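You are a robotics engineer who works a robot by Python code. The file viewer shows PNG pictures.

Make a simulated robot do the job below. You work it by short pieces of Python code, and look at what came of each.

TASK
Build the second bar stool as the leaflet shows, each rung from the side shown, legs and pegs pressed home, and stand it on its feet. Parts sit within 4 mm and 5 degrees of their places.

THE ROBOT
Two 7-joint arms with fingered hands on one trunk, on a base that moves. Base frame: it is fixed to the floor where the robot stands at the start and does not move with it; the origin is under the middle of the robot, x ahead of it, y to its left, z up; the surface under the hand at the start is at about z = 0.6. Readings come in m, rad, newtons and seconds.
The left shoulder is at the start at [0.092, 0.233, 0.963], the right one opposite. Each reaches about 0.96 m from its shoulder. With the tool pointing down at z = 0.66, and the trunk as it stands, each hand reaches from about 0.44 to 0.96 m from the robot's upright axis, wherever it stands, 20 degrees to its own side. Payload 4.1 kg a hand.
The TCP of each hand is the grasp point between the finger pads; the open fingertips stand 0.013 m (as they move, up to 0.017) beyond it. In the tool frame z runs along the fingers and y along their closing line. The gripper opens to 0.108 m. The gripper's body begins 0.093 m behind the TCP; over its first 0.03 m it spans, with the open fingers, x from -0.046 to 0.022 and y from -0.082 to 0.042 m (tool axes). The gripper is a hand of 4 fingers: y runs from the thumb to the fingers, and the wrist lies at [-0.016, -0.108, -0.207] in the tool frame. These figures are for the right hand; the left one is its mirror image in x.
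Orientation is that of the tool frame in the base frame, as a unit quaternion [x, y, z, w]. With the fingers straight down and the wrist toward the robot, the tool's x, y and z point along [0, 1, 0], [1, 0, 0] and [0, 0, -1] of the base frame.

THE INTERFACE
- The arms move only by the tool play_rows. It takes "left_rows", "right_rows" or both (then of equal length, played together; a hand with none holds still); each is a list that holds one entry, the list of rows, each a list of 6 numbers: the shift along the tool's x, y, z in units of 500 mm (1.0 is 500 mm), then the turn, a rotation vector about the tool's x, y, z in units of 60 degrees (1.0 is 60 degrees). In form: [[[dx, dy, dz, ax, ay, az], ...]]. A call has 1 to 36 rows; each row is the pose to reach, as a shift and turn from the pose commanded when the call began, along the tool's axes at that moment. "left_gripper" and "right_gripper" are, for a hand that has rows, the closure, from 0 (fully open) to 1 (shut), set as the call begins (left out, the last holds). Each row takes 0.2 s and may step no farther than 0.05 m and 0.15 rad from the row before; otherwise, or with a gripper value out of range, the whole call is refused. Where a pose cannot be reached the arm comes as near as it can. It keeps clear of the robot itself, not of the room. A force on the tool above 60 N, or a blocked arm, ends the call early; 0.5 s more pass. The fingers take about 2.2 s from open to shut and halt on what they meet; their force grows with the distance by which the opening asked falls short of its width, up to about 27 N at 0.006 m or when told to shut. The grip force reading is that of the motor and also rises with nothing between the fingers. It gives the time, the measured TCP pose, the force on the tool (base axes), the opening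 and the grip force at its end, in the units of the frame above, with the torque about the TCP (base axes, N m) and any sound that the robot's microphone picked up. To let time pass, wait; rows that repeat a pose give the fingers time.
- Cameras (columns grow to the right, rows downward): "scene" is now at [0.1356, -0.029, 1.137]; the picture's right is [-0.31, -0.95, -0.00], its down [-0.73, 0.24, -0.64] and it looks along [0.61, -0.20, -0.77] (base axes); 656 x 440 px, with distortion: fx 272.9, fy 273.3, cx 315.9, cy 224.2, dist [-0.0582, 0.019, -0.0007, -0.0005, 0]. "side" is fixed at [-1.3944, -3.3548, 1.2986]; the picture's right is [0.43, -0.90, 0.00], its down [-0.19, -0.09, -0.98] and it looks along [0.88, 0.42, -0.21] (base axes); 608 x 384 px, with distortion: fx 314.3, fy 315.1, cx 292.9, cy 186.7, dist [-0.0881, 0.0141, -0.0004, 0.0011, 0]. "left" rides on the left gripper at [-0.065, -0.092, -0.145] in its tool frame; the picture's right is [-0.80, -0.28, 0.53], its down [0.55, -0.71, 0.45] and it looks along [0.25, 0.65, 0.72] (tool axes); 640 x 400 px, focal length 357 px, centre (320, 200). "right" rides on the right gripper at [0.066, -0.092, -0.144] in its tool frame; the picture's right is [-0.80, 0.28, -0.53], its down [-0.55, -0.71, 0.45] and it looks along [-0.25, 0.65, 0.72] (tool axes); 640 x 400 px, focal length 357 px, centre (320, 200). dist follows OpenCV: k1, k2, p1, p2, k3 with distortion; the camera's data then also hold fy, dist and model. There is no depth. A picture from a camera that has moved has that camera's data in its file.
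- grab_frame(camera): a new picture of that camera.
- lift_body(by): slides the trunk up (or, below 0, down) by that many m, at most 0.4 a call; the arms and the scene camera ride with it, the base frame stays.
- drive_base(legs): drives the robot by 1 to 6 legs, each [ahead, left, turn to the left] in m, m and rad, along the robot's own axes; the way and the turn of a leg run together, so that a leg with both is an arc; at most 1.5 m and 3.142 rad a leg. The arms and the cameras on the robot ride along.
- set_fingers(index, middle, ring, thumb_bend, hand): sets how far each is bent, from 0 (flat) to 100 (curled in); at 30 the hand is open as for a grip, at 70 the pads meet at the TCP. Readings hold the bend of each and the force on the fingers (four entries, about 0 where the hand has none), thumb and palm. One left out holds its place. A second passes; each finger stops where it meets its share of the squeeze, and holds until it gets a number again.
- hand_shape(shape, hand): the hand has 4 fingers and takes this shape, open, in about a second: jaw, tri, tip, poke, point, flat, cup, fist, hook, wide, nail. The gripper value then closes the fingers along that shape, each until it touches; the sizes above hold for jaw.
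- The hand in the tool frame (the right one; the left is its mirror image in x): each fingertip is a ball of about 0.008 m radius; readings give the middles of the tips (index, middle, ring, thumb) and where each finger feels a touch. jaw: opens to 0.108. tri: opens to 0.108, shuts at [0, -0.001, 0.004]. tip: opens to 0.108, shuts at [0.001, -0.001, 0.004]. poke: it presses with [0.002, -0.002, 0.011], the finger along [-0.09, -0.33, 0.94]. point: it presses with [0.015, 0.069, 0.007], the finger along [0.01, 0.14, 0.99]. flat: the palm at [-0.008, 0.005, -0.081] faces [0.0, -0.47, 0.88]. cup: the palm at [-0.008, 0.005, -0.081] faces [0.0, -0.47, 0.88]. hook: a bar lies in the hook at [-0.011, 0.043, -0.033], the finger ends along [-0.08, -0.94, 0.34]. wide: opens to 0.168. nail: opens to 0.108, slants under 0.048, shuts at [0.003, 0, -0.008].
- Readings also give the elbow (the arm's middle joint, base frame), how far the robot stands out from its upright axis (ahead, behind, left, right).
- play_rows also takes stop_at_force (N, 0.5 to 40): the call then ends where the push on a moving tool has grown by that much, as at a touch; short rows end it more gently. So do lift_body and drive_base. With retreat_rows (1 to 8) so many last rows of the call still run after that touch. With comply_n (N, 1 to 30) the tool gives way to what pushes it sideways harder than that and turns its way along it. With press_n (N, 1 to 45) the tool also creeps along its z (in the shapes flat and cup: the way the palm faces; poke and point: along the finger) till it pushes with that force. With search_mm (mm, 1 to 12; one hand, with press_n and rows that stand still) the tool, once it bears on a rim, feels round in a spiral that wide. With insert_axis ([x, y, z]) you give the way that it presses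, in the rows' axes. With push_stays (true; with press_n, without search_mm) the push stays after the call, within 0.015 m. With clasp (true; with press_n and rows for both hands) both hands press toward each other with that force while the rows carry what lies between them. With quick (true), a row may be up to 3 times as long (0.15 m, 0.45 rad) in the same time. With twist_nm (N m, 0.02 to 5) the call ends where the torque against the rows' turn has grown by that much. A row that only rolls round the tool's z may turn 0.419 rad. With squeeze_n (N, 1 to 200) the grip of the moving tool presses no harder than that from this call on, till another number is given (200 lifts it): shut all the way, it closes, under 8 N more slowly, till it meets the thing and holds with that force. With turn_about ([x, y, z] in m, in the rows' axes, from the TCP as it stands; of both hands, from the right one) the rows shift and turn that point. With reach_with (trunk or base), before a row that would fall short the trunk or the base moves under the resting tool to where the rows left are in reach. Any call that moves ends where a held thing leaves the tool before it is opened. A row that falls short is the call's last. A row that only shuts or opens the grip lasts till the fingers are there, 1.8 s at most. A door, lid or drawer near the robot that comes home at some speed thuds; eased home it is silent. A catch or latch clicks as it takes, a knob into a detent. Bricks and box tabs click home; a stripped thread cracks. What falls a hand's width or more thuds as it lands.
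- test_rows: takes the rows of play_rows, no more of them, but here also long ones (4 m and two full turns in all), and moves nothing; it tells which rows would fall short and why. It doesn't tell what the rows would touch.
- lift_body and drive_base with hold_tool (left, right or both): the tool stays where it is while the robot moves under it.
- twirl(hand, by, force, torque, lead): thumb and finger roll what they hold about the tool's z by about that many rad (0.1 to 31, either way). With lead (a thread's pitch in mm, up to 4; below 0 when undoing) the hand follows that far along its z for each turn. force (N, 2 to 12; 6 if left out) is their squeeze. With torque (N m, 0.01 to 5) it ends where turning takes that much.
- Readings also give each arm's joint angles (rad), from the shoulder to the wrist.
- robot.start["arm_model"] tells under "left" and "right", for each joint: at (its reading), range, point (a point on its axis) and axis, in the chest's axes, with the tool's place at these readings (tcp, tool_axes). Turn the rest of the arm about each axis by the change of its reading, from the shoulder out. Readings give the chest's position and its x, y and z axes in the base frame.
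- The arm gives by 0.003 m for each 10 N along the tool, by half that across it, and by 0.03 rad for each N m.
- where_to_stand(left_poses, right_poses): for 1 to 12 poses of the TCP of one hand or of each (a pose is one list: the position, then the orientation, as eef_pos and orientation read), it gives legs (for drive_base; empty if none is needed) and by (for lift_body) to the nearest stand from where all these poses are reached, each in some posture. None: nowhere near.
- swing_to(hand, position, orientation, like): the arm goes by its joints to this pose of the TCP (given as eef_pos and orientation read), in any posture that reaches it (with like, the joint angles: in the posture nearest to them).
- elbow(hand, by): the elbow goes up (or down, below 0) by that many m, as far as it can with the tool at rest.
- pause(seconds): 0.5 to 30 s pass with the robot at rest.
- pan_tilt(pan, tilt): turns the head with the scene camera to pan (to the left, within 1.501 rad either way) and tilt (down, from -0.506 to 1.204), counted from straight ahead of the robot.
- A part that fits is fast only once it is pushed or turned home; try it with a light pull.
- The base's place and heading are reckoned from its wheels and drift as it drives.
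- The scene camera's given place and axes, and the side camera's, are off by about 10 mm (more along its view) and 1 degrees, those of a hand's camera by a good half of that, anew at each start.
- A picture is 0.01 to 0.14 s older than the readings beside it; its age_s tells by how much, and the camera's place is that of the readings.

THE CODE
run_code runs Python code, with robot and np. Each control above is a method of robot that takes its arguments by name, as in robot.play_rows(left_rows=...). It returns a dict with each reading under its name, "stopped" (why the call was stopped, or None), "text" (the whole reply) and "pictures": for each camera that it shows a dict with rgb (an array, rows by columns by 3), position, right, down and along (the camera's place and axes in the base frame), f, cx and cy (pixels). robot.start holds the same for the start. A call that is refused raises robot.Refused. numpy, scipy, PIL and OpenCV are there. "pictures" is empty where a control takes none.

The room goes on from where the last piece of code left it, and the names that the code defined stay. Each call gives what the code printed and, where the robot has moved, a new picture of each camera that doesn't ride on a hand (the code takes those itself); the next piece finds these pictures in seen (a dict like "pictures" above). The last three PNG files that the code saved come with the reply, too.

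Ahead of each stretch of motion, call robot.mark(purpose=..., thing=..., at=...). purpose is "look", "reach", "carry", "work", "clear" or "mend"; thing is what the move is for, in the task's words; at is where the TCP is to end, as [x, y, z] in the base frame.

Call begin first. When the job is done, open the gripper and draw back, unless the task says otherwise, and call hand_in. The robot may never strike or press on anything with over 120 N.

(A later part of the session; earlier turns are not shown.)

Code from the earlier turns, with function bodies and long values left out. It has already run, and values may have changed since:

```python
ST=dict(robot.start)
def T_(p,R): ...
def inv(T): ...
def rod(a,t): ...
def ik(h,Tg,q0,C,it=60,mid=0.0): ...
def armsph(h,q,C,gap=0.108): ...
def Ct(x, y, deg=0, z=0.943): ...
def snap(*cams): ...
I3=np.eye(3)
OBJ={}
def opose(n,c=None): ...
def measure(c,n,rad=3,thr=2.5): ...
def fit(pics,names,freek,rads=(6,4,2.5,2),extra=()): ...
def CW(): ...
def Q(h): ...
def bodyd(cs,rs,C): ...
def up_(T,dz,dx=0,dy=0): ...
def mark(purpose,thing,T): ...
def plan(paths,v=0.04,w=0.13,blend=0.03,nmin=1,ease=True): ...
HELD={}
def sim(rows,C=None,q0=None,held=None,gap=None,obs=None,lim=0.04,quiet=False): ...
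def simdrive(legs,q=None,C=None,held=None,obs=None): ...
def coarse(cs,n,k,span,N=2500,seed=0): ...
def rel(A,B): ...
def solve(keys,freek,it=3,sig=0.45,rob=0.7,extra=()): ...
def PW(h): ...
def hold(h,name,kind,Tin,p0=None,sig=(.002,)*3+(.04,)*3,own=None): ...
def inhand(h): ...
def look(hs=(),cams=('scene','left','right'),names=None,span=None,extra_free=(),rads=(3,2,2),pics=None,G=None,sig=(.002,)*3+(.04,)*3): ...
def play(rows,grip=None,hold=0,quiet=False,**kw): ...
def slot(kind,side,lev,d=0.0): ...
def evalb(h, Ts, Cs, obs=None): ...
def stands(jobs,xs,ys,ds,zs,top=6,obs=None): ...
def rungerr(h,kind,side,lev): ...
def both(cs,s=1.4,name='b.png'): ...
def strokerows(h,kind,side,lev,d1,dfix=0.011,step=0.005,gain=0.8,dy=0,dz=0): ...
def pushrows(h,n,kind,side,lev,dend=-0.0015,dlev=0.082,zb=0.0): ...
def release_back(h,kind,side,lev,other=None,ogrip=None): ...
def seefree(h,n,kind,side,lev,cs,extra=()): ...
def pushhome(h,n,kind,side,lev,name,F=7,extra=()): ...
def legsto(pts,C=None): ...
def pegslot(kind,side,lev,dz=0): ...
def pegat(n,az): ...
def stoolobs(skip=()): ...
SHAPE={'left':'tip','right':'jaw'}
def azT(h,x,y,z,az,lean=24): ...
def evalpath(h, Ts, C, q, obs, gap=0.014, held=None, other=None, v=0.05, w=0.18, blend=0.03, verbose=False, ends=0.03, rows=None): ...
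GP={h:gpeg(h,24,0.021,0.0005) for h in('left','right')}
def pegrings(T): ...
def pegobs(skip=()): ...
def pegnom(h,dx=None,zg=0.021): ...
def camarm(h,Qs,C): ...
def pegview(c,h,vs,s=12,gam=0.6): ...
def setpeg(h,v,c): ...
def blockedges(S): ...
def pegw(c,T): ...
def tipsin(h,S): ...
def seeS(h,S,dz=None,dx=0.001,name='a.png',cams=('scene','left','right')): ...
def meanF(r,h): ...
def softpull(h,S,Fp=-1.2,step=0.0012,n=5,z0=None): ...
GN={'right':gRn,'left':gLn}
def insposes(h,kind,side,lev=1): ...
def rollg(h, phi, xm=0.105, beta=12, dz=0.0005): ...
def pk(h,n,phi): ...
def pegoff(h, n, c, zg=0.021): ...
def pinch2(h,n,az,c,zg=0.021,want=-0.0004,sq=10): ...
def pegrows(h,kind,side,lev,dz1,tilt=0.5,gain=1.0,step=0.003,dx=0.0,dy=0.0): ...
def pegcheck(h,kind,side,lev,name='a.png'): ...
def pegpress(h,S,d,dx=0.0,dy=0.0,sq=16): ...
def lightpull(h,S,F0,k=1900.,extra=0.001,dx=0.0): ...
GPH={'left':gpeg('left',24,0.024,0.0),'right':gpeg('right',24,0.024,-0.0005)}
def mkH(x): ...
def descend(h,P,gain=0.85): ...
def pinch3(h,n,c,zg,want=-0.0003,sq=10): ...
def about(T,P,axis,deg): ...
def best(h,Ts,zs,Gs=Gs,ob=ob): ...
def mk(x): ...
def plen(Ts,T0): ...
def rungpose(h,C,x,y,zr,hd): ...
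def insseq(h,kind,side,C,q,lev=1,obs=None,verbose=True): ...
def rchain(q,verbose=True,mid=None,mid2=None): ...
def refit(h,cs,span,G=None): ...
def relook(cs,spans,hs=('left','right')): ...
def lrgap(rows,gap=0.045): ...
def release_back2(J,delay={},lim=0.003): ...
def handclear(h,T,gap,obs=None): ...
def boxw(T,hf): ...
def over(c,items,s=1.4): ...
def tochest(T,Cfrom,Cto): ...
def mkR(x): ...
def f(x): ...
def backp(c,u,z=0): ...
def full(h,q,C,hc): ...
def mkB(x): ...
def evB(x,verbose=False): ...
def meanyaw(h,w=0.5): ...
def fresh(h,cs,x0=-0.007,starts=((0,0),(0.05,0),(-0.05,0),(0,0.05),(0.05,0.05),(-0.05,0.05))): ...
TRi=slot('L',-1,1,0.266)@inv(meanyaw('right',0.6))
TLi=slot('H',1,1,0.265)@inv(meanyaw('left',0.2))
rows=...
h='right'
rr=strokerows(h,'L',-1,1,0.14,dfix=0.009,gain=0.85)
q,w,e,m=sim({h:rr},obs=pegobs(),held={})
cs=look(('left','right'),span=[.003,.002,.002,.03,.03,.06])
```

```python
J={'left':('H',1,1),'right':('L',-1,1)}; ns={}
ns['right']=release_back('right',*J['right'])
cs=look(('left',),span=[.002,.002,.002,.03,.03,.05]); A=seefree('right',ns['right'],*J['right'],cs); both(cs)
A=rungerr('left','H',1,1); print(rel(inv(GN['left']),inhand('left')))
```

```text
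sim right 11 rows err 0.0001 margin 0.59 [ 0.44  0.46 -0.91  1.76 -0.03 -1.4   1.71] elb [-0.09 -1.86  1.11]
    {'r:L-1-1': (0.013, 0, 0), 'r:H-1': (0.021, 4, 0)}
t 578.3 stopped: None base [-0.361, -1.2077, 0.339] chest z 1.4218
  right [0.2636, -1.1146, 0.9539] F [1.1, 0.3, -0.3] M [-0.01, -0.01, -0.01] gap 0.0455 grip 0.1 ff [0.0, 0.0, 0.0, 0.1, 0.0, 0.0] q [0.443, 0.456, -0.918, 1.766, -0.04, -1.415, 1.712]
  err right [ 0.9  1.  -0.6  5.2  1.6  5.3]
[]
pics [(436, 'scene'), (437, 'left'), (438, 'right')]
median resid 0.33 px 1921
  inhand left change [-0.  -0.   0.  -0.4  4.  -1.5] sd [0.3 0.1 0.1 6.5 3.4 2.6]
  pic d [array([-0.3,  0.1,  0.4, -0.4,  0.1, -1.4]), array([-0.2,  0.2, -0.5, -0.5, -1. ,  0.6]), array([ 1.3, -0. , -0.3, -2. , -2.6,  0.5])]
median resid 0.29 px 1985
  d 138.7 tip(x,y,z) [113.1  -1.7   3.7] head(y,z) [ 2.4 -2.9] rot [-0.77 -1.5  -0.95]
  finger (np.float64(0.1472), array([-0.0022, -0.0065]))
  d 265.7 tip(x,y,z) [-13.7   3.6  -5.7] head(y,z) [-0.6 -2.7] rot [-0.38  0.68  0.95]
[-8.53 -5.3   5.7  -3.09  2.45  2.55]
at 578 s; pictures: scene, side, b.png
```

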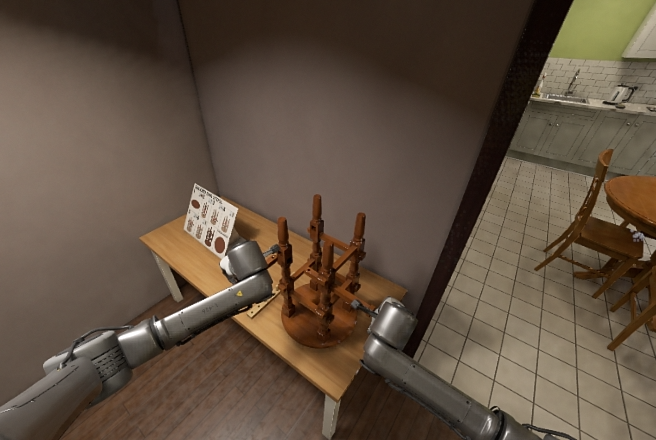

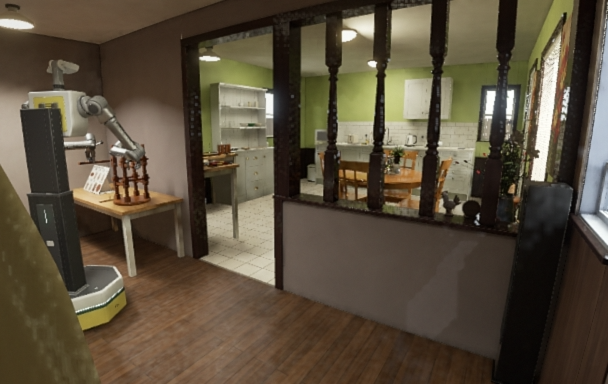

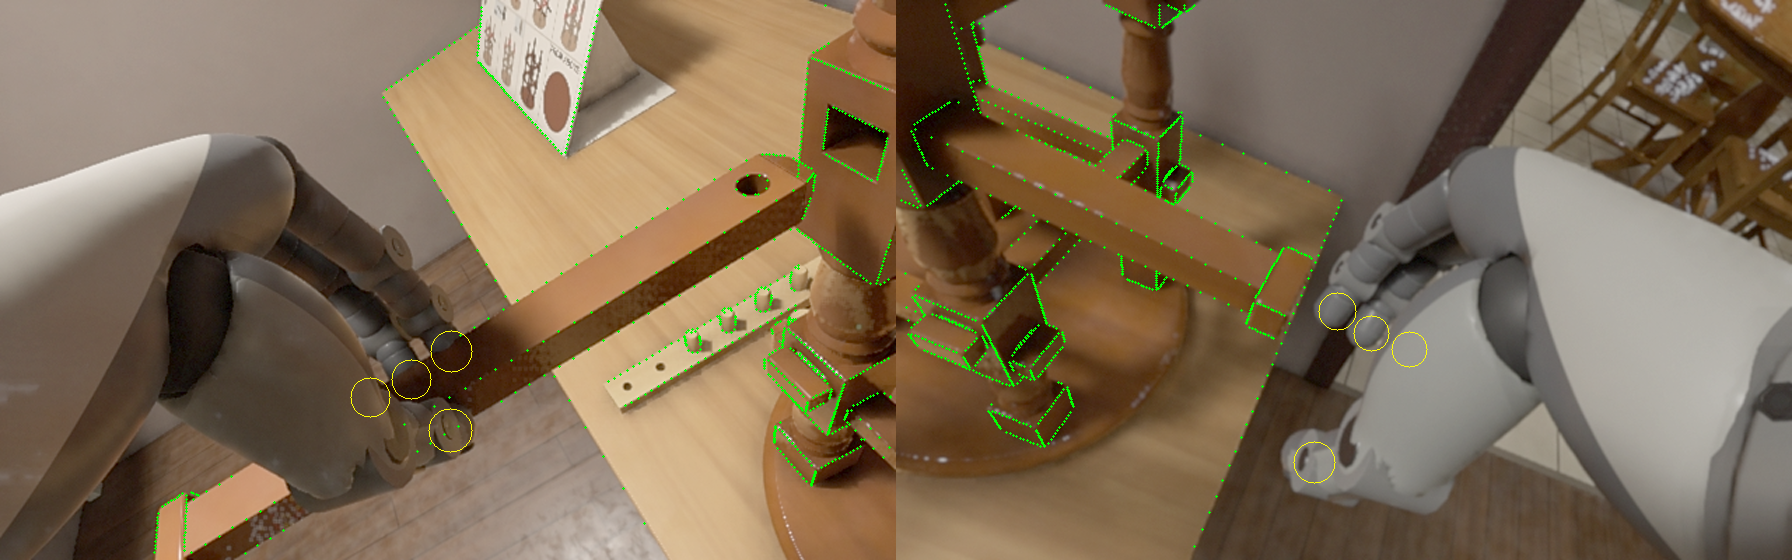

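```python
h='left'; rr=strokerows(h,'H',1,1,0.142,dfix=0.009,gain=0.85,dy=0.0005); q,w,e,m=sim({h:rr},obs=pegobs(),held={}); assert min(v[0] for v in w.values())>0.005
mark('work','rung into the legs',rr[-1]); r=play({h:rr},stop_at_force=5)
cs=look(('left',),span=[.003,.002,.002,.03,.03,.06]); both(cs)
A=rungerr('left','H',1,1)
```

```text
sim left 15 rows err 0.0002 margin 0.40 [ 0.87  0.37 -0.89  1.08  0.18 -1.43  1.79] elb [-0.32 -1.21  1.21]
    {'l:L-1+1': (0.014, 0, 14)}
t 583.9 stopped: None base [-0.361, -1.2077, 0.339] chest z 1.4229
  left [0.3183, -0.7312, 1.0007] F [0.1, 2.6, -0.8] M [-0.01, 0.02, 0.15] gap 0.011 grip 27.0 ff [15.6, 8.3, 2.4, 0.0, 24.1, 0.0] q [0.859, 0.379, -0.873, 1.107, 0.169, -1.447, 1.785]
  err left [ 0.3  1.6 -2.1 -3.6  0.9 -3.4]
[]
pics [(439, 'scene'), (440, 'left'), (441, 'right')]
median resid 0.30 px 1977
  inhand left change [-0.1  0.   0.2  8.1 13.8  1.2] sd [0.3 0.1 0.1 6.7 3.4 2.8]
  pic d [array([-0. ,  0. ,  0.2, -0.3,  0.1, -1.1]), array([-0.8,  1.9, -0.4,  1.9,  0.5,  1.6]), array([ 0.3,  0.9, -0.2, -0.9, -0.4,  0.7])]
  d 143.2 tip(x,y,z) [108.7  -0.8  -0.2] head(y,z) [-1.3  3.9] rot [-0.23  0.93  0.11]
at 584 s; pictures: scene, side, b.png
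```

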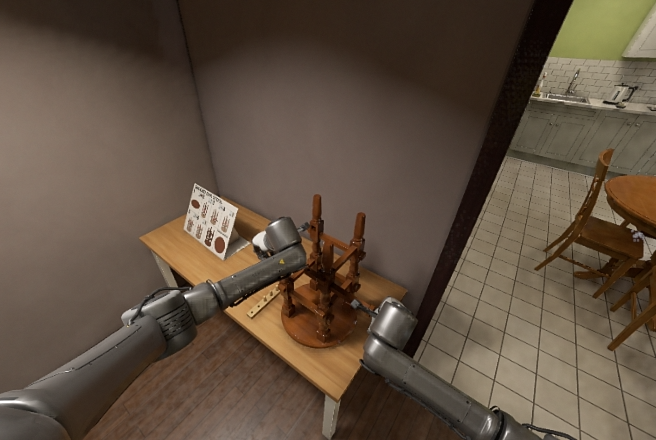

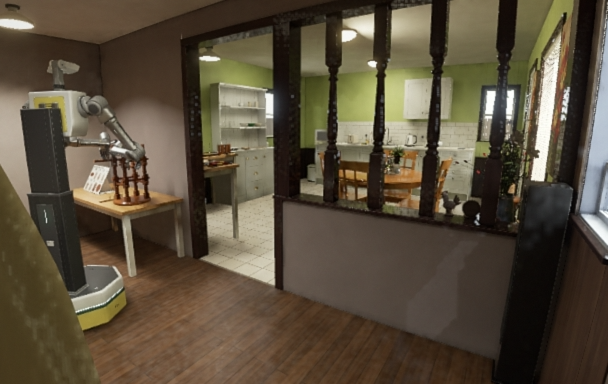

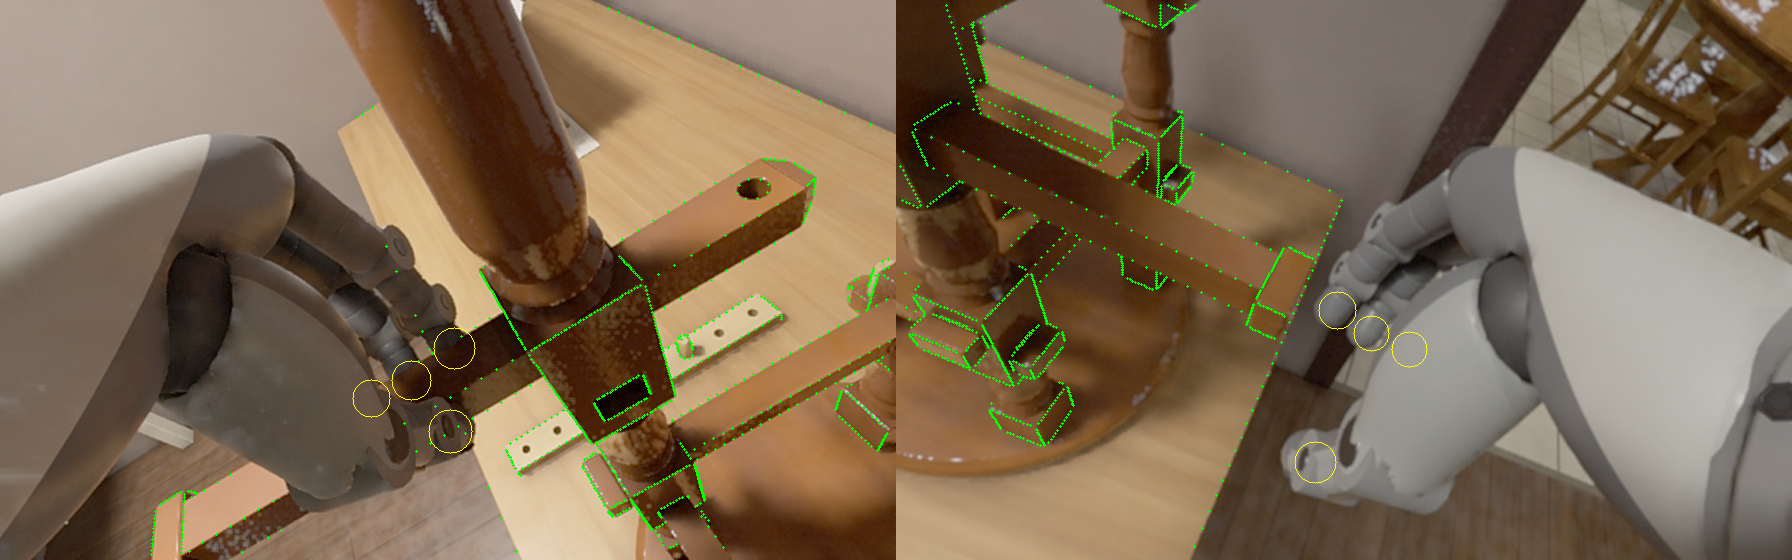

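```python
h='left'; ns[h]=release_back(h,*J[h])
cs=snap('scene','left','right'); A=seefree(h,ns[h],*J[h],cs)
assert abs(-A[0,3]-0.143)<0.008
rr=pushrows(h,ns[h],*J[h]); q,w,e,m=sim({h:rr},obs=pegobs(),held={},gap={h:0.045}); assert min(v[0] for v in w.values())>0.003
cs=pushhome(h,ns[h],*J[h],'H+1')
```

```text
sim left 11 rows err 0.0001 margin 0.42 [ 0.47  0.59 -0.76  1.73  0.06 -1.59  1.94] elb [-0.48 -1.17  1.14]
    {'l:L-1+1': (0.016, 0, 0), 'l:L-1-1': (0.038, 14, 2)}
t 587.8 stopped: None base [-0.361, -1.2077, 0.339] chest z 1.421
  left [0.1735, -0.7283, 0.9909] F [0.0, -1.3, -0.2] M [0.0, -0.01, 0.02] gap 0.0441 grip 0.0 ff [0.1, 0.0, 0.0, 0.0, 0.0, 0.1] q [0.483, 0.604, -0.771, 1.735, 0.07, -1.588, 1.946]
  err left [-3.5 -1.4 -1.5 -0.4  3.4  5.7]
[]
pics [(442, 'scene'), (443, 'left'), (444, 'right')]
median resid 0.26 px 2166
  d 141.5 tip(x,y,z) [110.3   2.9   2.5] head(y,z) [-2.9 -5.6] rot [ 0.63 -1.83  1.32]
  finger (np.float64(0.1456), array([ 0.0053, -0.0058]))
  sim left 32 rows err 0.0002 margin 0.42 [ 0.8   0.36 -0.85  1.18  0.14 -1.43  1.93] elb [-0.34 -1.21  1.19]
    {'l:L-1+1': (0.009, 0, 31), 'l:L-1-1': (0.029, 14, 29)}
t 594.8 stopped: None base [-0.361, -1.2077, 0.339] chest z 1.4225
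  left [0.3166, -0.7613, 0.9961] F [-0.4, -0.6, -0.4] M [0.0, 0.02, 0.04] gap 0.0439 grip 0.2 ff [0.7, 0.0, 0.1, 0.0, 0.0, 0.1] q [0.794, 0.368, -0.836, 1.201, 0.131, -1.436, 1.93]
  err left [ 0.3  1.  -0.7  0.1 -0.8 -0.6]
[]
[[-0.0147, 0.0298, 0.0061], None, None, None] (np.float64(-0.0017), array([ 0.0038, -0.0004]))
pics [(445, 'scene'), (446, 'left'), (447, 'right')]
median resid 0.30 px 1948
  flush (mm) [-0.1  0.8 -0.8]
at 595 s; pictures: scene, side, b.png
```

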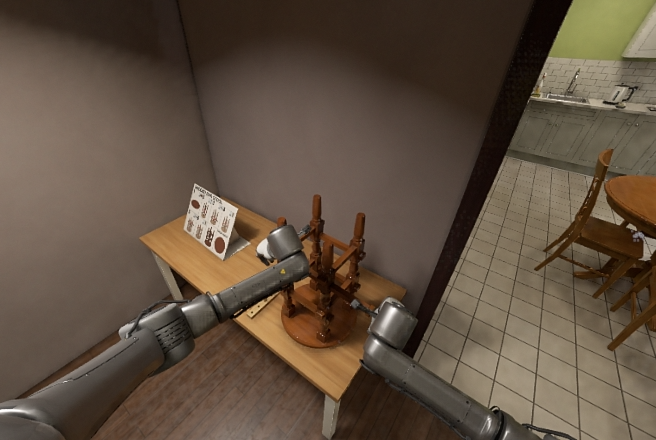

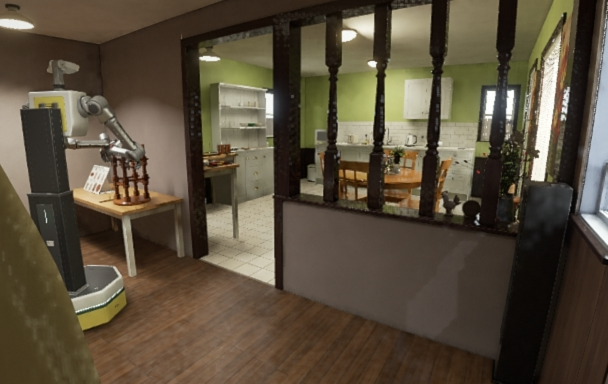

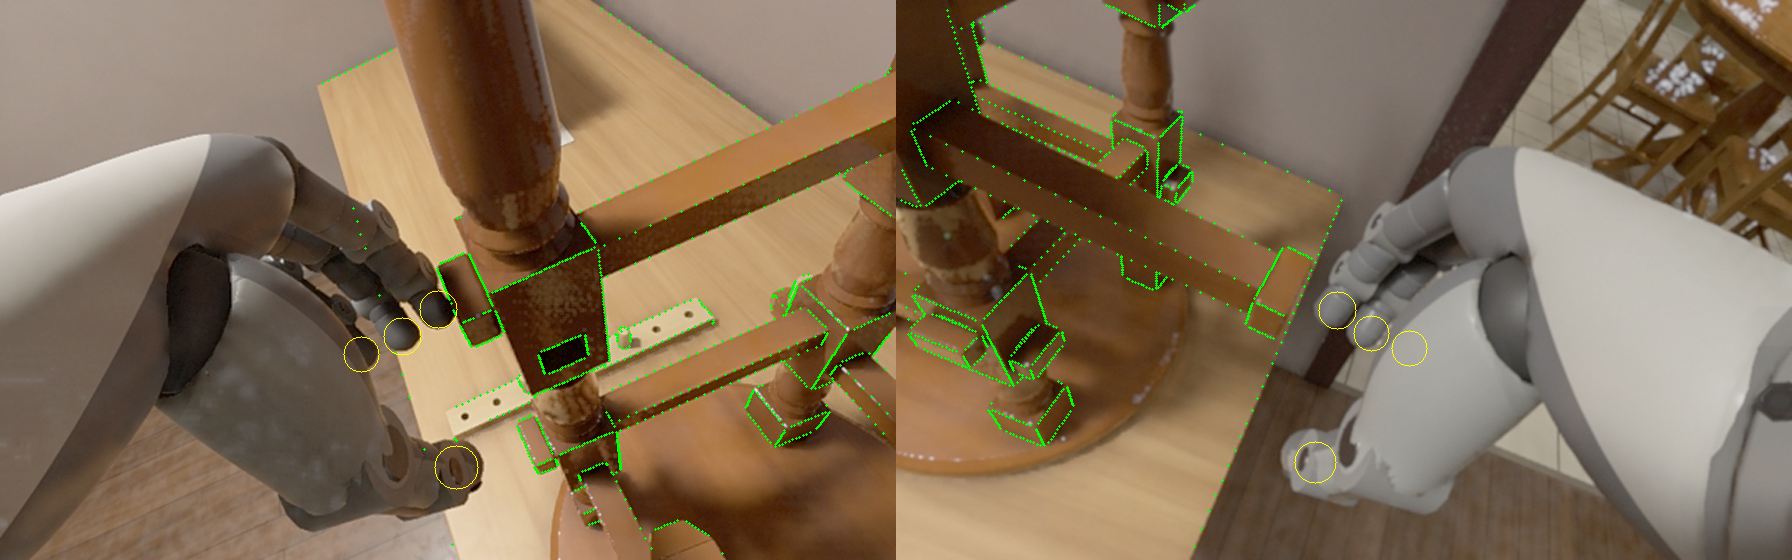

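```python
SHAPE['left']=SHAPE['right']='tip'
ob=stoolobs()
def PP(h,n,az,H=False): return pegat(n,np.radians(az) if False else az)@(GPH if H else GP)[h]
print([ (n,opose(n)[:3,3].round(4)) for n in('p2','p3','p4','p5')])
Lp=[pegslot('L',-1,1)@GP['left'],pegslot('L',1,1)@GP['left'],pegslot('H',1,1)@GPH['left'],pegslot('H',1,1,0.025)@GPH['left'],PP('left','p5',68),PP('left','p3',68)]
Rp=[pegslot('H',-1,1)@GPH['right'],pegslot('H',-1,1,0.025)@GPH['right'],PP('right','p2',290,True)]
G,QQ=stands([('left',Lp),('right',Rp)],[-0.32,-0.25,-0.2],[-1.15,-1.09,-1.03,-0.97],[-10,0,10],[1.36,1.42],top=10,obs=ob); print(QQ[0].round(2))
SHAPE['left']=SHAPE['right']='jaw'
```

```text
[('p2', array([ 0.1165, -0.9426,  0.6174])), ('p3', array([ 0.1563, -0.9426,  0.6174])), ('p4', array([ 0.1963, -0.9426,  0.6174])), ('p5', array([ 0.2362, -0.9424,  0.6174]))]
[-0.25 -1.03  0.    1.42] [ 0.25  0.62  0.74  0.72  0.65  0.78  0.38  0.35 -0.11]
[ -0.25  -0.97 -10.     1.42] [ 0.27  0.59  0.83  0.8   0.68  0.72  0.36  0.34 -0.11]
[-0.25 -0.97  0.    1.42] [ 0.35  0.71  0.6   0.63  0.57  0.66  0.31  0.28 -0.11]
[-0.2  -0.97  0.    1.42] [ 0.12  0.6   0.73  0.76  0.64  0.69  0.36  0.33 -0.11]
[-0.25 -1.03 10.    1.36] [ 0.19  0.63  0.51  0.53  0.75  0.86  0.36  0.33 -0.11]
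[-0.25 -1.03 10.    1.42] [ 0.33  0.74  0.43  0.47  0.44  0.69  0.42  0.4  -0.11]
[-0.25 -0.97  0.    1.36] [ 0.21  0.59  0.66  0.67  0.78  0.87  0.24  0.21 -0.11]
[ -0.25  -1.03 -10.     1.42] [ 0.17  0.5   0.81  0.78  0.76  0.83  0.29  0.26 -0.11]
[-0.32 -1.09  0.    1.36] [ 0.18  0.62  0.52  0.5   0.77  0.98  0.31  0.28 -0.11]
[-0.25 -1.03  0.    1.36] [ 0.11  0.49  0.68  0.65  0.87  0.94  0.31  0.28 -0.11]
[[ 0.15  0.43 -1.18  2.26 -0.23 -1.37  1.44]
 [ 0.5   0.43 -1.02  1.89  0.15 -1.16  1.42]
 [ 1.11  0.34 -1.05  1.15  1.83 -1.26 -0.63]
 [ 1.12  0.36 -1.02  1.21  1.82 -1.29 -0.58]
 [ 0.32  0.31 -1.07  0.95  1.01 -0.17  0.11]
 [ 0.14  0.38 -1.11  1.09  0.28 -0.09  0.76]
 [ 0.8   0.72 -0.65  1.3   1.77 -1.63 -0.88]
 [ 0.81  0.74 -0.62  1.34  1.78 -1.65 -0.83]
 [ 0.13  0.07 -1.06  0.76 -1.13 -0.07  2.06]]
at 595 s; pictures: none, as the robot has not moved
```

```python
SHAPE['left']=SHAPE['right']='tip'
for Cg in((-0.25,-1.03,0,1.42),(-0.25,-1.0,5,1.42),(-0.3,-1.0,5,1.42),(-0.25,-1.0,5,1.32)):
    azs=[200,215,230,245,260,275,290]; s,q=evalb('right',[PP('right','p2',a,True) for a in azs],[Ct(*Cg)],ob); print(Cg,s.round(2)); print(q[0,s[0].argmax()].round(2))
Rp[2]=PP('right','p2',235,True)
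G,QQ=stands([('left',Lp),('right',Rp)],[-0.33,-0.29,-0.25],[-1.07,-1.03,-0.99,-0.95],[0,5,10],[1.42],top=10,obs=ob); print(QQ[0].round(2))
SHAPE['left']=SHAPE['right']='jaw'
```

```text
(-0.25, -1.03, 0, 1.42) [[-1.   -0.12  0.03  0.22  0.35  0.39 -0.11]]
[ 0.27  0.12 -1.52  0.81 -0.96 -0.47  2.53]
(-0.25, -1.0, 5, 1.42) [[ 0.01  0.03  0.18  0.37  0.5   0.39 -0.11]]
[ 0.02  0.11 -1.1   0.88 -1.11 -0.56  2.44]
(-0.3, -1.0, 5, 1.42) [[-0.    0.03  0.12  0.31  0.44  0.39 -0.11]]
[ 0.1   0.08 -1.05  0.8  -1.08 -0.49  2.42]
(-0.25, -1.0, 5, 1.32) [[ 0.04  0.26  0.47  0.6   0.67  0.39 -0.11]]
[ 0.    0.27 -1.21  1.41 -0.72 -0.85  2.06]
[-0.25 -0.99  5.    1.42] [0.35 0.73 0.49 0.53 0.52 0.67 0.35 0.33 0.29]
[-0.25 -0.95  5.    1.42] [0.41 0.77 0.37 0.41 0.42 0.58 0.3  0.28 0.35]
[-0.25 -0.95  0.    1.42] [0.38 0.73 0.55 0.58 0.53 0.62 0.28 0.26 0.37]
[-0.25 -0.99 10.    1.42] [0.39 0.77 0.25 0.35 0.4  0.62 0.38 0.35 0.3 ]
[-0.25 -0.99  0.    1.42] [0.31 0.68 0.65 0.67 0.6  0.7  0.33 0.31 0.21]
[-0.25 -1.03 10.    1.42] [0.33 0.74 0.43 0.47 0.44 0.69 0.42 0.4  0.18]
[-0.29 -0.99  0.    1.42] [0.37 0.77 0.38 0.49 0.44 0.68 0.38 0.27 0.18]
[-0.25 -1.03  5.    1.42] [0.29 0.67 0.6  0.62 0.57 0.74 0.4  0.37 0.12]
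[-0.25 -1.03  0.    1.42] [0.25 0.62 0.74 0.72 0.65 0.78 0.38 0.35 0.08]
[-0.29 -1.03  5.    1.42] [0.35 0.79 0.08 0.34 0.25 0.69 0.36 0.33 0.14]
[[ 0.34  0.34 -1.35  2.16 -0.2  -1.41  1.57]
 [ 0.85  0.42 -1.42  1.79  0.2  -1.06  1.81]
 [ 1.21  0.09 -1.07  0.87  1.84 -1.29 -0.73]
 [ 1.22  0.13 -1.05  0.95  1.83 -1.31 -0.67]
 [ 0.39  0.16 -1.1   0.82  1.04 -0.19  0.05]
 [ 0.22  0.26 -1.2   0.99  0.21 -0.1   0.83]
 [ 0.68  0.86 -0.54  1.34  1.8  -1.65 -0.92]
 [ 0.68  0.88 -0.51  1.38  1.82 -1.68 -0.87]
 [ 0.02  0.01 -1.19  0.81 -0.95 -0.93  2.69]]
at 595 s; pictures: none, as the robot has not moved
```

```python
M2=(-0.25,-1.0,4); Cm=Ct(*M2,1.42); C=CW(); ob=pegobs()
T0=PW('left'); T1L=T0.copy(); T1L[:3,3]+=-slot('H',1,1)[:3,0]*0.05
PLk=tochest(azT('left',0.21,-0.86,0.80,72,20),Cm,C); print(PLk[:3,3])
ro=armsph('right',Q('right'),C,0.045)
o=evalpath('left',[T1L,PLk],C,Q('left'),ob,gap=0.045,other=ro,v=0.04,w=0.13,verbose=True); qLk=o['q']
rrR=pushrows('right',ns['right'],*J['right']); qR=sim({'right':rrR},q0={'left':qLk},obs=ob,held={},gap={'left':0.045,'right':0.045},lim=0.06)[0]['right']
T1R=rrR[-1].copy(); T1R[:3,3]+=-slot('L',-1,1)[:3,0]*0.05
PRk=tochest(azT('right',0.0,-1.42,0.80,278,20),Cm,C); print(PRk[:3,3])
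o=evalpath('right',[T1R,PRk],C,qR,ob,gap=0.045,other=armsph('left',qLk,C,0.045),v=0.04,w=0.13,verbose=True); qRk=o['q']
via3=[(-0.5,-1.25,20),(-0.4,-1.02,9),M2]; legs=legsto(via3); simdrive(legs,{'left':qLk,'right':qRk},held={},obs=ob)
SHAPE['left']=SHAPE['right']='tip'
ro=armsph('right',qRk,Cm,0.025); q=qLk
for n,(kind,side) in(('p5',('L',-1)),('p4',('L',1)),('p3',('H',1))):
    H=kind=='H'; P=PP('left',n,68,H); Sg=pegslot(kind,side,1,0.02)@(GPH if H else GP)['left']; obn=pegobs(('p5','p4','p3')[:('p5','p4','p3').index(n)+1])
    print(n,kind,side); o=evalpath('left',[up_(P,0.1,0,0.02),up_(P,0.04),P],Cm,q,obn,gap=0.026,other=ro,v=0.045,w=0.14,verbose=True)
    mid=[azT('left',0.36,-0.97,0.95,45,18)] if H else []
    o=evalpath('left',[up_(P,0.045)]+mid+[up_(Sg,0.005,0.01 if H else 0,0.025),Sg],Cm,o['q'],obn,gap=0.014,other=ro,v=0.045,w=0.14,verbose=True); q=o['q']
    q=evalpath('left',[up_(Sg,0.005,0.01 if H else 0,0.025)],Cm,q,obn,gap=0.014)['q']
SHAPE['left']=SHAPE['right']='jaw'
```

```text
[-0.15   -1.3415  0.8006]
  l n14 m0.52 e0.0000 q6max-0.43 dq0.16 slack0.001 [ 0.36  0.73 -1.31  1.64  0.06 -0.43  1.3 ] {'L-1+1': (0.011, 0, 0), 'H+1': (-0.003, 0, 0)}
  sim right 32 rows err 0.0001 margin 0.57 [ 0.69  0.17 -0.97  1.33 -0.01 -1.36  1.76] elb [-0.08 -1.71  1.14]
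    {'r:L-1-1': (0.009, 0, 31), 'r:H-1': (0.024, 4, 31)}
[-0.0879 -1.9363  0.8016]
  r n19 m0.51 e0.0001 q6max0.23 dq0.15 slack0.001 [-0.64  0.94 -0.43  1.57 -0.54  0.23  1.56] {'L-1-1': (0.009, 0, 0), 'H-1': (0.024, 4, 0)}
  min dist to table legs 0.470
  drive [[ 0.177  0.382 -0.183]
 [ 0.155  0.198 -0.192]
 [ 0.151  0.003 -0.087]] {}
p5 L -1
  l n6 m0.60 e0.0001 q6max0.10 dq0.22 slack0.001 [ 0.43  0.2  -1.41  0.67  0.22  0.1   1.13] {'strip': (0.012, 3, 6), 'p4': (0.01, 3, 6), 'table': (0.029, 3, 6)}
  l n11 m0.25 e0.0001 q6max0.10 dq0.28 slack0.000 [ 0.26  0.33 -1.26  2.23 -0.2  -1.46  1.46] {'L-1+1': (-0.0, 0, 11), 'H+1': (0.008, 0, 11), 'strip': (0.012, 3, 0), 'p4': (0.015, 3, 0), 'table': (0.029, 3, 0), 'body': (0.012, 28, 10)}
p4 L 1
  l n11 m0.23 e0.0001 q6max0.01 dq0.21 slack0.001 [ 0.32  0.26 -1.29  0.84  0.11  0.01  1.09] {'L-1+1': (0.025, 0, 0), 'strip': (0.012, 3, 11), 'p3': (0.01, 3, 11), 'table': (0.029, 3, 11), 'body': (0.012, 28, 0)}
  l n11 m0.64 e0.0001 q6max0.01 dq0.22 slack-0.012 [ 0.63  0.35 -1.12  1.84  0.18 -1.19  1.48] {'L+1+1': (-0.0, 0, 11), 'L+1': (0.013, 0, 8), 'H+1': (0.008, 0, 11), 'strip': (0.012, 3, 0), 'p3': (0.015, 3, 0), 'table': (0.029, 3, 0)}
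p3 H 1
  l n12 m0.62 e0.0001 q6max-0.05 dq0.19 slack-0.009 [ 0.22  0.31 -1.22  0.97 -0.02 -0.05  1.11] {'L+1+1': (0.025, 0, 0), 'L+1': (0.016, 0, 2), 'strip': (0.015, 3, 12), 'p2': (0.01, 3, 12)}
  l n16 m0.05 e0.0002 q6max1.06 dq0.29 slack-0.004 [ 1.63  0.11 -2.51  0.85  0.44  1.04  1.59] {'L+1+1': (-0.001, 0, 16), 'H+1': (0.021, 0, 13), 'strip': (0.015, 3, 0), 'p2': (0.015, 3, 0)}
at 595 s; pictures: none, as the robot has not moved
```

```python
SHAPE['left']=SHAPE['right']='tip'
def Lchain(Cm,q,azp=68,verbose=False,jobs=(('p5',('L',-1)),('p4',('L',1)))):
    res=[]
    for n,(kind,side) in jobs:
        P=PP('left',n,azp); Sg=pegslot(kind,side,1,0.02)@GP['left']; obn=pegobs(('p5','p4','p3')[:('p5','p4','p3').index(n)+1])
        o=evalpath('left',[up_(P,0.13,0,0.02),up_(P,0.04),P],Cm,q,obn,gap=0.026,v=0.045,w=0.14,verbose=verbose); res.append(o)
        o=evalpath('left',[up_(P,0.045),up_(Sg,-0.01,0,0.05),up_(Sg,0.005,0,0.02),Sg],Cm,o['q'],obn,gap=0.014,v=0.045,w=0.14,verbose=verbose); q=o['q']; res.append(o)
        q=evalpath('left',[up_(Sg,0.005,0,0.04)],Cm,q,obn,gap=0.014)['q']
    return res,q
for g in((-0.33,-1.0,5,1.42),(-0.38,-1.0,5,1.42),(-0.38,-1.03,5,1.38),(-0.42,-1.03,5,1.38),(-0.42,-1.03,5,1.34),(-0.38,-0.97,0,1.36),(-0.42,-1.08,10,1.36)):
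    Cm=Ct(*g); q0=ik('left',azT('left',0.21,-0.86,0.80,72,20),qLk,Cm)[0]; res,q=Lchain(Cm,q0,72)
    print(g,[(round(o['m'],2),round(o['q6'],2),round(o['slack'],3),round(o['e'],3)) for o in res])
SHAPE['left']=SHAPE['right']='jaw'
```

```text
(-0.33, -1.0, 5, 1.42) [(np.float64(0.18), np.float64(0.32), np.float64(0.001), np.float64(0.019)), (np.float64(0.09), np.float64(1.03), np.float64(0.001), np.float64(0.106)), (np.float64(0.09), np.float64(1.02), np.float64(0.001), np.float64(0.0)), (np.float64(0.09), np.float64(0.52), np.float64(0.001), np.float64(0.065))]
(-0.38, -1.0, 5, 1.42) [(np.float64(0.03), np.float64(0.33), np.float64(-0.004), np.float64(0.089)), (np.float64(0.13), np.float64(0.31), np.float64(0.001), np.float64(0.001)), (np.float64(0.13), np.float64(0.32), np.float64(0.001), np.float64(0.034)), (np.float64(0.04), np.float64(0.44), np.float64(0.001), np.float64(0.037))]
(-0.38, -1.03, 5, 1.38) [(np.float64(0.03), np.float64(0.38), np.float64(0.001), np.float64(0.012)), (np.float64(0.04), np.float64(0.78), np.float64(0.001), np.float64(0.081)), (np.float64(0.03), np.float64(0.78), np.float64(0.001), np.float64(0.0)), (np.float64(0.04), np.float64(0.46), np.float64(0.001), np.float64(0.033))]
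(-0.42, -1.03, 5, 1.38) [(np.float64(0.05), np.float64(0.36), np.float64(0.001), np.float64(0.035)), (np.float64(0.05), np.float64(0.36), np.float64(0.001), np.float64(0.004)), (np.float64(0.04), np.float64(0.38), np.float64(0.001), np.float64(0.012)), (np.float64(0.03), np.float64(0.35), np.float64(0.001), np.float64(0.022))]
(-0.42, -1.03, 5, 1.34) [(np.float64(0.05), np.float64(0.38), np.float64(0.001), np.float64(0.01)), (np.float64(0.05), np.float64(0.36), np.float64(0.001), np.float64(0.0)), (np.float64(0.38), np.float64(0.02), np.float64(0.001), np.float64(0.0)), (np.float64(0.66), np.float64(0.02), np.float64(0.001), np.float64(0.0))]
(-0.38, -0.97, 0, 1.36) [(np.float64(0.52), np.float64(0.09), np.float64(0.001), np.float64(0.0)), (np.float64(0.35), np.float64(0.09), np.float64(0.001), np.float64(0.0)), (np.float64(0.33), np.float64(-0.1), np.float64(0.001), np.float64(0.0)), (np.float64(0.67), np.float64(-0.1), np.float64(0.001), np.float64(0.0))]
(-0.42, -1.08, 10, 1.36) [(np.float64(0.13), np.float64(0.41), np.float64(0.001), np.float64(0.035)), (np.float64(0.03), np.float64(0.41), np.float64(0.001), np.float64(0.005)), (np.float64(0.03), np.float64(0.43), np.float64(0.001), np.float64(0.012)), (np.float64(0.03), np.float64(0.39), np.float64(0.001), np.float64(0.006))]
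at 595 s; pictures: none, as the robot has not moved
```

```python
SHAPE['left']=SHAPE['right']='tip'
fmt=lambda res:' | '.join('m%.2f q6%.2f s%.3f e%.3f'%(o['m'],o['q6'],o['slack'],o['e']) for o in res)
for g in((-0.25,-1.0,4),(-0.25,-0.96,0),(-0.28,-0.97,0),(-0.26,-0.98,5),(-0.28,-1.0,0)):
    Cm=Ct(*g,1.42); q0=ik('left',azT('left',0.21,-0.86,0.80,72,20),qLk,Cm)[0]; res,q=Lchain(Cm,q0,72,jobs=(('p5',('L',-1)),))
    bd=bodyd(*armsph('left',res[-1]['q'],Cm,0.014),Cm).min()
    Cl=Ct(*g,1.33); res2,q2=Lchain(Cl,q,72,jobs=(('p4',('L',1)),))
    s,_=evalb('left',Lp[2:4],[Cl],stoolobs()); s2,_=evalb('right',Rp[:2]+[PP('right','p2',265,True)],[Cl,Cm],stoolobs())
    print(g,fmt(res),'body %.3f'%bd,'\n    ',fmt(res2),s.round(2),s2.round(2).tolist())
SHAPE['left']=SHAPE['right']='jaw'
```

```text
(-0.25, -1.0, 4) m0.59 q60.05 s0.001 e0.000 | m0.23 q60.05 s-0.003 e0.000 body 0.012 
     m0.20 q6-0.34 s0.001 e0.000 | m0.46 q6-0.34 s0.001 e0.000 [[0.64 0.62]] [[0.26, 0.23, 0.67], [0.36, 0.33, 0.5]]
(-0.25, -0.96, 0) m0.56 q60.00 s0.001 e0.000 | m0.27 q60.00 s-0.007 e0.000 body 0.008 
     m0.24 q6-0.38 s0.001 e0.000 | m0.47 q6-0.38 s0.001 e0.000 [[0.65 0.65]] [[0.2, 0.17, 0.72], [0.3, 0.27, 0.53]]
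(-0.28, -0.97, 0) m0.53 q60.08 s0.001 e0.000 | m0.29 q60.08 s0.001 e0.000 body 0.035 
     m0.27 q6-0.35 s0.001 e0.000 | m0.53 q6-0.35 s0.001 e0.000 [[0.61 0.61]] [[0.18, 0.15, 0.72], [0.37, 0.25, 0.47]]
(-0.26, -0.98, 5) m0.51 q60.08 s0.001 e0.000 | m0.29 q60.08 s-0.003 e0.000 body 0.023 
     m0.26 q6-0.35 s0.001 e0.000 | m0.53 q6-0.35 s0.001 e0.000 [[0.54 0.55]] [[0.23, 0.2, 0.71], [0.33, 0.3, 0.54]]
(-0.28, -1.0, 0) m0.59 q60.09 s0.001 e0.000 | m0.24 q60.09 s0.001 e0.000 body 0.033 
     m0.22 q6-0.32 s0.001 e0.000 | m0.48 q6-0.32 s0.001 e0.000 [[0.62 0.59]] [[0.22, 0.19, 0.72], [0.31, 0.29, 0.4]]
at 595 s; pictures: none, as the robot has not moved
```

```python
M2=(-0.27,-0.99,3); Cm=Ct(*M2,1.42); C=CW(); ob=pegobs()
PLk=tochest(azT('left',0.21,-0.86,0.80,72,20),Cm,C); PRk=tochest(azT('right',0.0,-1.42,0.80,278,20),Cm,C)
o=evalpath('left',[T1L,PLk],C,Q('left'),ob,gap=0.045,other=armsph('right',Q('right'),C,0.045),v=0.04,w=0.13,verbose=True); assert o['slack']>0
mark('clear','rung',PLk); r=play(plan({'left':[T1L,PLk]},v=0.04,w=0.13))
h='right'; cs=snap('scene','right'); A=seefree(h,ns[h],*J[h],cs)
rr=pushrows(h,ns[h],*J[h]); q,w,e,m=sim({h:rr},obs=pegobs(),held={},gap={h:0.045}); assert min(v[0] for v in w.values())>0.003
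cs=pushhome(h,ns[h],*J[h],'L-1')
```

```text
l n14 m0.52 e0.0000 q6max-0.43 dq0.15 slack0.001 [ 0.39  0.71 -1.31  1.6   0.09 -0.43  1.3 ] {'L-1+1': (0.011, 0, 0), 'H+1': (-0.003, 0, 0)}
t 598.0 stopped: None base [-0.361, -1.2077, 0.339] chest z 1.4228
  left [0.0665, -0.9457, 0.7985] F [-0.2, 0.5, 0.0] M [0.02, -0.01, 0.03] gap 0.0443 grip 0.1 ff [0.1, 0.0, 0.1, 0.0, 0.1, 0.0] q [0.382, 0.7, -1.295, 1.597, 0.075, -0.435, 1.3]
  err left [-0.9 -0.3  2.  -4.4  3.5 -9.2]
[]
pics [(448, 'scene'), (449, 'right')]
median resid 0.29 px 1433
  d 138.9 tip(x,y,z) [112.9  -1.4   4.3] head(y,z) [ 2.2 -3.1] rot [-0.71 -1.68 -0.84]
  finger (np.float64(0.1471), array([-0.0023, -0.0064]))
  sim right 32 rows err 0.0001 margin 0.57 [ 0.69  0.17 -0.97  1.33 -0.   -1.36  1.76] elb [-0.08 -1.71  1.14]
    {'r:L-1-1': (0.009, 0, 31), 'r:H-1': (0.024, 4, 31)}
t 604.7 stopped: None base [-0.361, -1.2077, 0.339] chest z 1.4219
  right [0.2968, -0.9696, 0.9597] F [0.2, -2.1, -0.5] M [-0.01, -0.01, -0.08] gap 0.0459 grip 0.1 ff [1.9, 0.1, 0.1, 0.0, 0.1, 0.1] q [0.695, 0.171, -0.965, 1.337, -0.01, -1.367, 1.756]
  err right [-1.3  0.7 -0.4  1.6  0.6 -1. ]
[]
[[0.0143, 0.0308, 0.0081], None, None, None] (np.float64(-0.0006), array([-0.0039,  0.0005]))
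pics [(450, 'scene'), (451, 'left'), (452, 'right')]
median resid 0.32 px 1959
  flush (mm) [ 0.9 -0.2 -0.2]
at 605 s; pictures: scene, side, b.png
```

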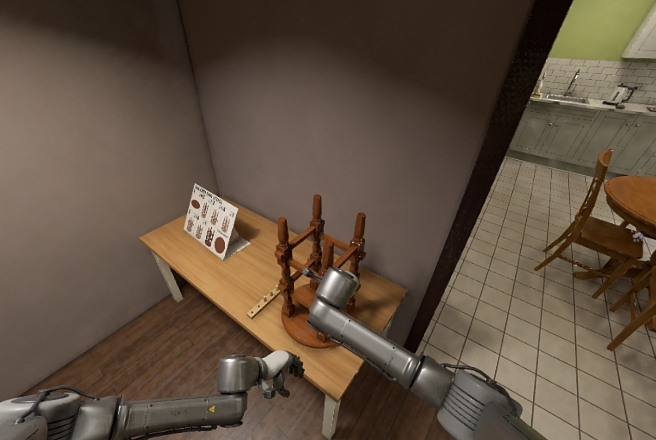

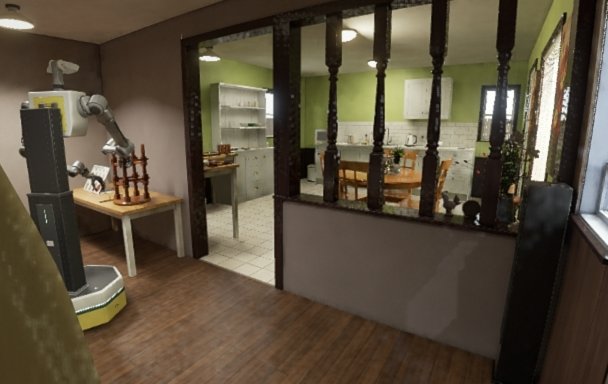

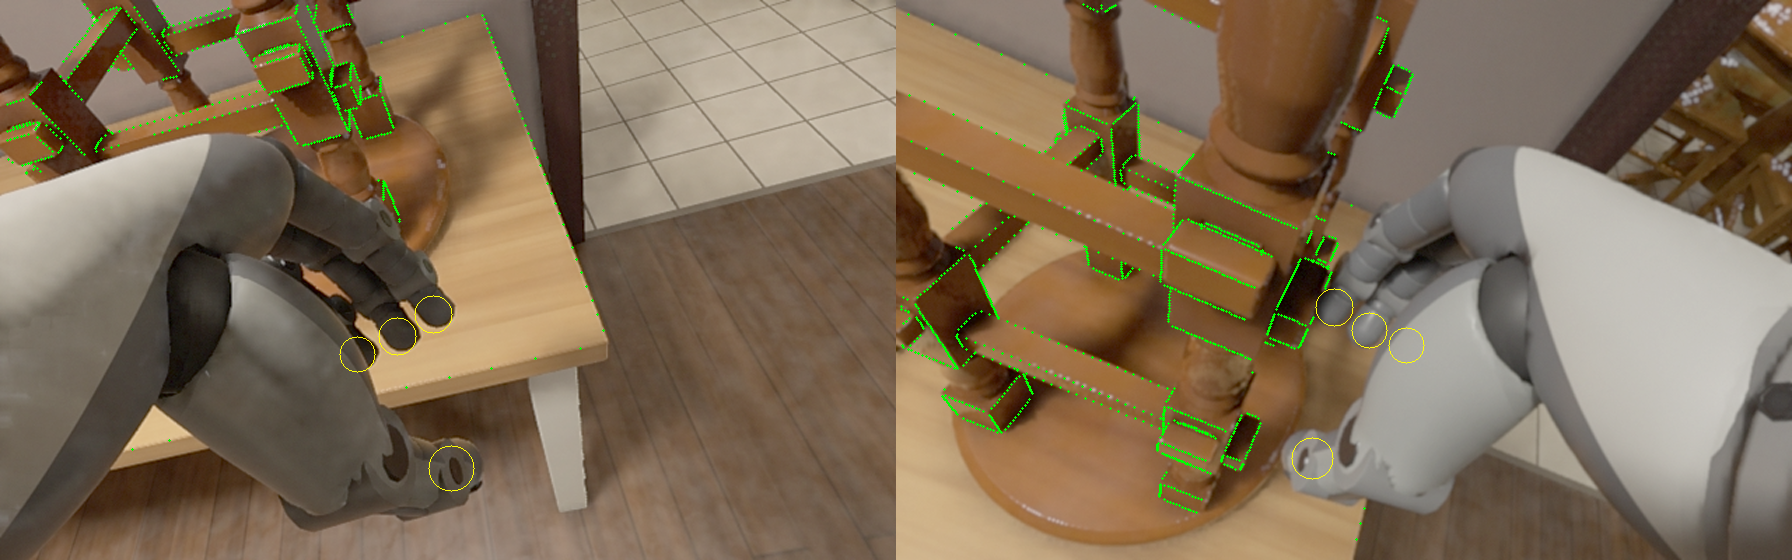

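```python
T0=PW('right'); T1R=T0.copy(); T1R[:3,3]+=-slot('L',-1,1)[:3,0]*0.05; C=CW(); ob=pegobs(); lo=armsph('left',Q('left'),C,0.045)
Cl=Ct(*M2,1.34); ob2=pegobs(('p2','p3','p4','p5'))
P2=PP('right','p2',265,True); SgR=pegslot('H',-1,1,0.02)@GPH['right']
for pk in((0.0,-1.42,0.80,278,20),(0.0,-1.40,0.90,270,15),(-0.02,-1.33,0.88,265,10)):
    SHAPE['right']='jaw'; PRk=tochest(azT('right',*pk),Cm,C)
    o=evalpath('right',[T1R,PRk],C,Q('right'),ob,gap=0.045,other=lo,v=0.04,w=0.13,verbose=True); qRk=o['q']
    SHAPE['right']='tip'
    o=evalpath('right',[azT('right',-0.01,-1.12,0.76,262,20),azT('right',0.05,-0.95,0.72,265,24),up_(P2,0.04),P2],Cl,qRk,ob2,gap=0.026,v=0.045,w=0.14,verbose=True)
    o=evalpath('right',[up_(P2,0.04),azT('right',0.0,-0.97,0.72,265,20)],Cl,o['q'],ob2,gap=0.014,v=0.045,w=0.14,verbose=True)
    o=evalpath('right',[azT('right',0.0,-1.3,0.9,290,12),azT('right',0.14,-1.44,0.98,325,3),azT('right',0.347,-1.347,1.05,332,12),up_(SgR,0.002,0.008,-0.012),SgR],Cm,o['q'],ob2,gap=0.014,v=0.045,w=0.14,verbose=True)
    print()
SHAPE['right']='jaw'
```

```text
r n18 m0.54 e0.0000 q6max0.21 dq0.15 slack0.001 [-0.56  1.   -0.51  1.55 -0.42  0.21  1.51] {'L-1-1': (0.01, 0, 0), 'H-1': (0.025, 4, 0), 'L-1': (-0.004, 0, 0)}
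  r n15 m0.50 e0.0000 q6max0.21 dq0.15 slack-0.025 [-0.14  0.11 -0.88  1.3  -0.72 -0.55  1.62] {'L-1+1': (0.024, 7, 11), 'H+0': (0.023, 7, 10), 'L-0': (0.0, 11, 13), 'strip': (0.015, 3, 15), 'PL-0': (0.023, 11, 13)}
  r n6 m0.51 e0.0002 q6max-0.55 dq0.14 slack-0.027 [-0.41  0.24 -1.01  1.74 -0.79 -0.8   1.51] {'L-1+1': (0.022, 11, 2), 'H+0': (0.03, 35, 1), 'L-0': (-0.002, 11, 2), 'strip': (0.015, 3, 0), 'PL-0': (0.02, 11, 2)}
  r n23 m0.35 e0.0001 q6max1.42 dq0.21 slack-0.002 [ 1.1   0.94 -1.58  0.87 -0.63  1.4   1.63] {'L+1-1': (-0.002, 0, 23), 'H-1': (0.027, 6, 9)}

  r n18 m0.33 e0.0001 q6max-0.16 dq0.14 slack0.001 [-0.76  1.18 -0.42  1.97 -0.54 -0.16  1.77] {'L-1-1': (0.01, 0, 0), 'H-1': (0.025, 4, 0), 'L-1': (-0.004, 0, 0)}
  r n15 m0.39 e0.0000 q6max-0.16 dq0.13 slack-0.024 [-0.1   0.16 -0.96  1.31 -0.72 -0.59  1.73] {'L-1+1': (0.024, 11, 13), 'H+0': (0.022, 7, 10), 'L-0': (0.001, 11, 13), 'strip': (0.015, 3, 15), 'PL-0': (0.023, 11, 13)}
  r n6 m0.56 e0.0002 q6max-0.59 dq0.14 slack-0.027 [-0.34  0.29 -1.08  1.74 -0.79 -0.85  1.6 ] {'L-1+1': (0.022, 11, 2), 'H+0': (0.03, 35, 1), 'L-0': (-0.002, 11, 2), 'strip': (0.015, 3, 0), 'PL-0': (0.02, 11, 2)}
  r n23 m0.37 e0.0001 q6max1.46 dq0.21 slack-0.002 [ 1.05  0.93 -1.44  0.85 -0.73  1.44  1.66] {'L+1-1': (-0.002, 0, 23), 'H-1': (0.027, 6, 9)}

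  r n17 m0.31 e0.0001 q6max-0.60 dq0.13 slack0.001 [-0.56  1.2  -0.81  2.08 -0.74 -0.6   1.97] {'L-1-1': (0.01, 0, 0), 'H-1': (0.025, 4, 0), 'L-1': (-0.004, 0, 0)}
  r n13 m0.41 e0.0000 q6max-0.60 dq0.13 slack-0.025 [-0.02  0.22 -1.09  1.31 -0.71 -0.65  1.88] {'L-1+1': (0.024, 7, 9), 'H+0': (0.023, 7, 8), 'L-0': (0.0, 11, 11), 'strip': (0.015, 3, 13), 'PL-0': (0.023, 11, 11)}
  r n6 m0.63 e0.0002 q6max-0.65 dq0.14 slack-0.027 [-0.24  0.36 -1.2   1.75 -0.77 -0.94  1.74] {'L-1+1': (0.022, 11, 2), 'H+0': (0.03, 35, 1), 'L-0': (-0.002, 11, 2), 'strip': (0.015, 3, 0), 'PL-0': (0.02, 11, 2)}
  r n23 m0.39 e0.0001 q6max1.52 dq0.20 slack-0.002 [ 0.98  0.9  -1.24  0.83 -0.89  1.51  1.71] {'L+1-1': (-0.002, 0, 23), 'H-1': (0.027, 6, 9)}
at 605 s; pictures: none, as the robot has not moved
```

```python
SHAPE['left']=SHAPE['right']='tip'
Hm=[pegslot('H',-1,1)@GPH['left'],pegslot('H',-1,1,0.025)@GPH['left']]
print(handclear('left',Hm[0],0.014,pegobs()))
s,q=evalb('left',Hm,[Ct(*M2,1.42),Ct(*M2,1.36)],stoolobs()); print(s,q.round(2))
G,QQ=stands([('left',Hm+Lp[2:4]+[PP('left','p3',68),PP('left','p2',68)])],[-0.27,-0.23,-0.2],[-1.12,-1.06,-1.0],[-20,-10,0],[1.34,1.38,1.42],top=10,obs=stoolobs()); print(QQ[0].round(2))
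SHAPE['left']=SHAPE['right']='jaw'
```

```text
{'L+1-1': (-0.001, 0), 'H-1': (0.015, 3)}
[[-1. -1.]
 [-1. -1.]] [[[ 1.41 -0.37 -0.81  0.16  1.71 -1.27 -0.91]
  [ 1.41 -0.36 -0.79  0.25  1.67 -1.28 -0.84]]

 [[ 1.49 -0.37 -0.71  0.2   1.63 -1.32 -0.84]
  [ 1.55 -0.37 -0.65  0.18  1.6  -1.34 -0.83]]]
[ -0.27  -1.06 -20.     1.34] [0.79 0.75 0.74 0.72 0.96 0.87]
[ -0.27  -1.06 -20.     1.38] [0.84 0.81 0.77 0.75 0.97 0.88]
[ -0.27  -1.06 -20.     1.42] [0.89 0.86 0.83 0.79 0.9  0.87]
[ -0.27  -1.06 -10.     1.34] [0.68 0.69 0.66 0.63 1.08 1.03]
[ -0.27  -1.06 -10.     1.38] [0.65 0.67 0.71 0.68 0.98 0.98]
[ -0.27  -1.06 -10.     1.42] [0.6  0.63 0.76 0.73 0.88 0.88]
[ -0.27  -1.   -20.     1.38] [0.78 0.79 0.8  0.76 0.92 0.9 ]
[ -0.27  -1.   -20.     1.34] [0.8  0.77 0.74 0.71 1.03 0.95]
[ -0.27  -1.   -20.     1.42] [0.72 0.76 0.85 0.82 0.8  0.77]
[ -0.2   -1.   -10.     1.34] [0.67 0.69 0.77 0.74 0.99 0.98]
[[ 1.07  0.54 -0.89  1.37  1.72 -1.22 -0.28]
 [ 1.08  0.55 -0.86  1.4   1.72 -1.26 -0.24]
 [ 0.86  0.92 -0.79  1.65  1.87 -1.27 -0.4 ]
 [ 0.89  0.94 -0.77  1.68  1.9  -1.29 -0.37]
 [-0.19  0.7  -0.83  1.45 -0.36 -0.11  1.5 ]
 [-0.28  0.67 -0.79  1.49 -0.48 -0.11  1.54]]
at 605 s; pictures: none, as the robot has not moved
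```

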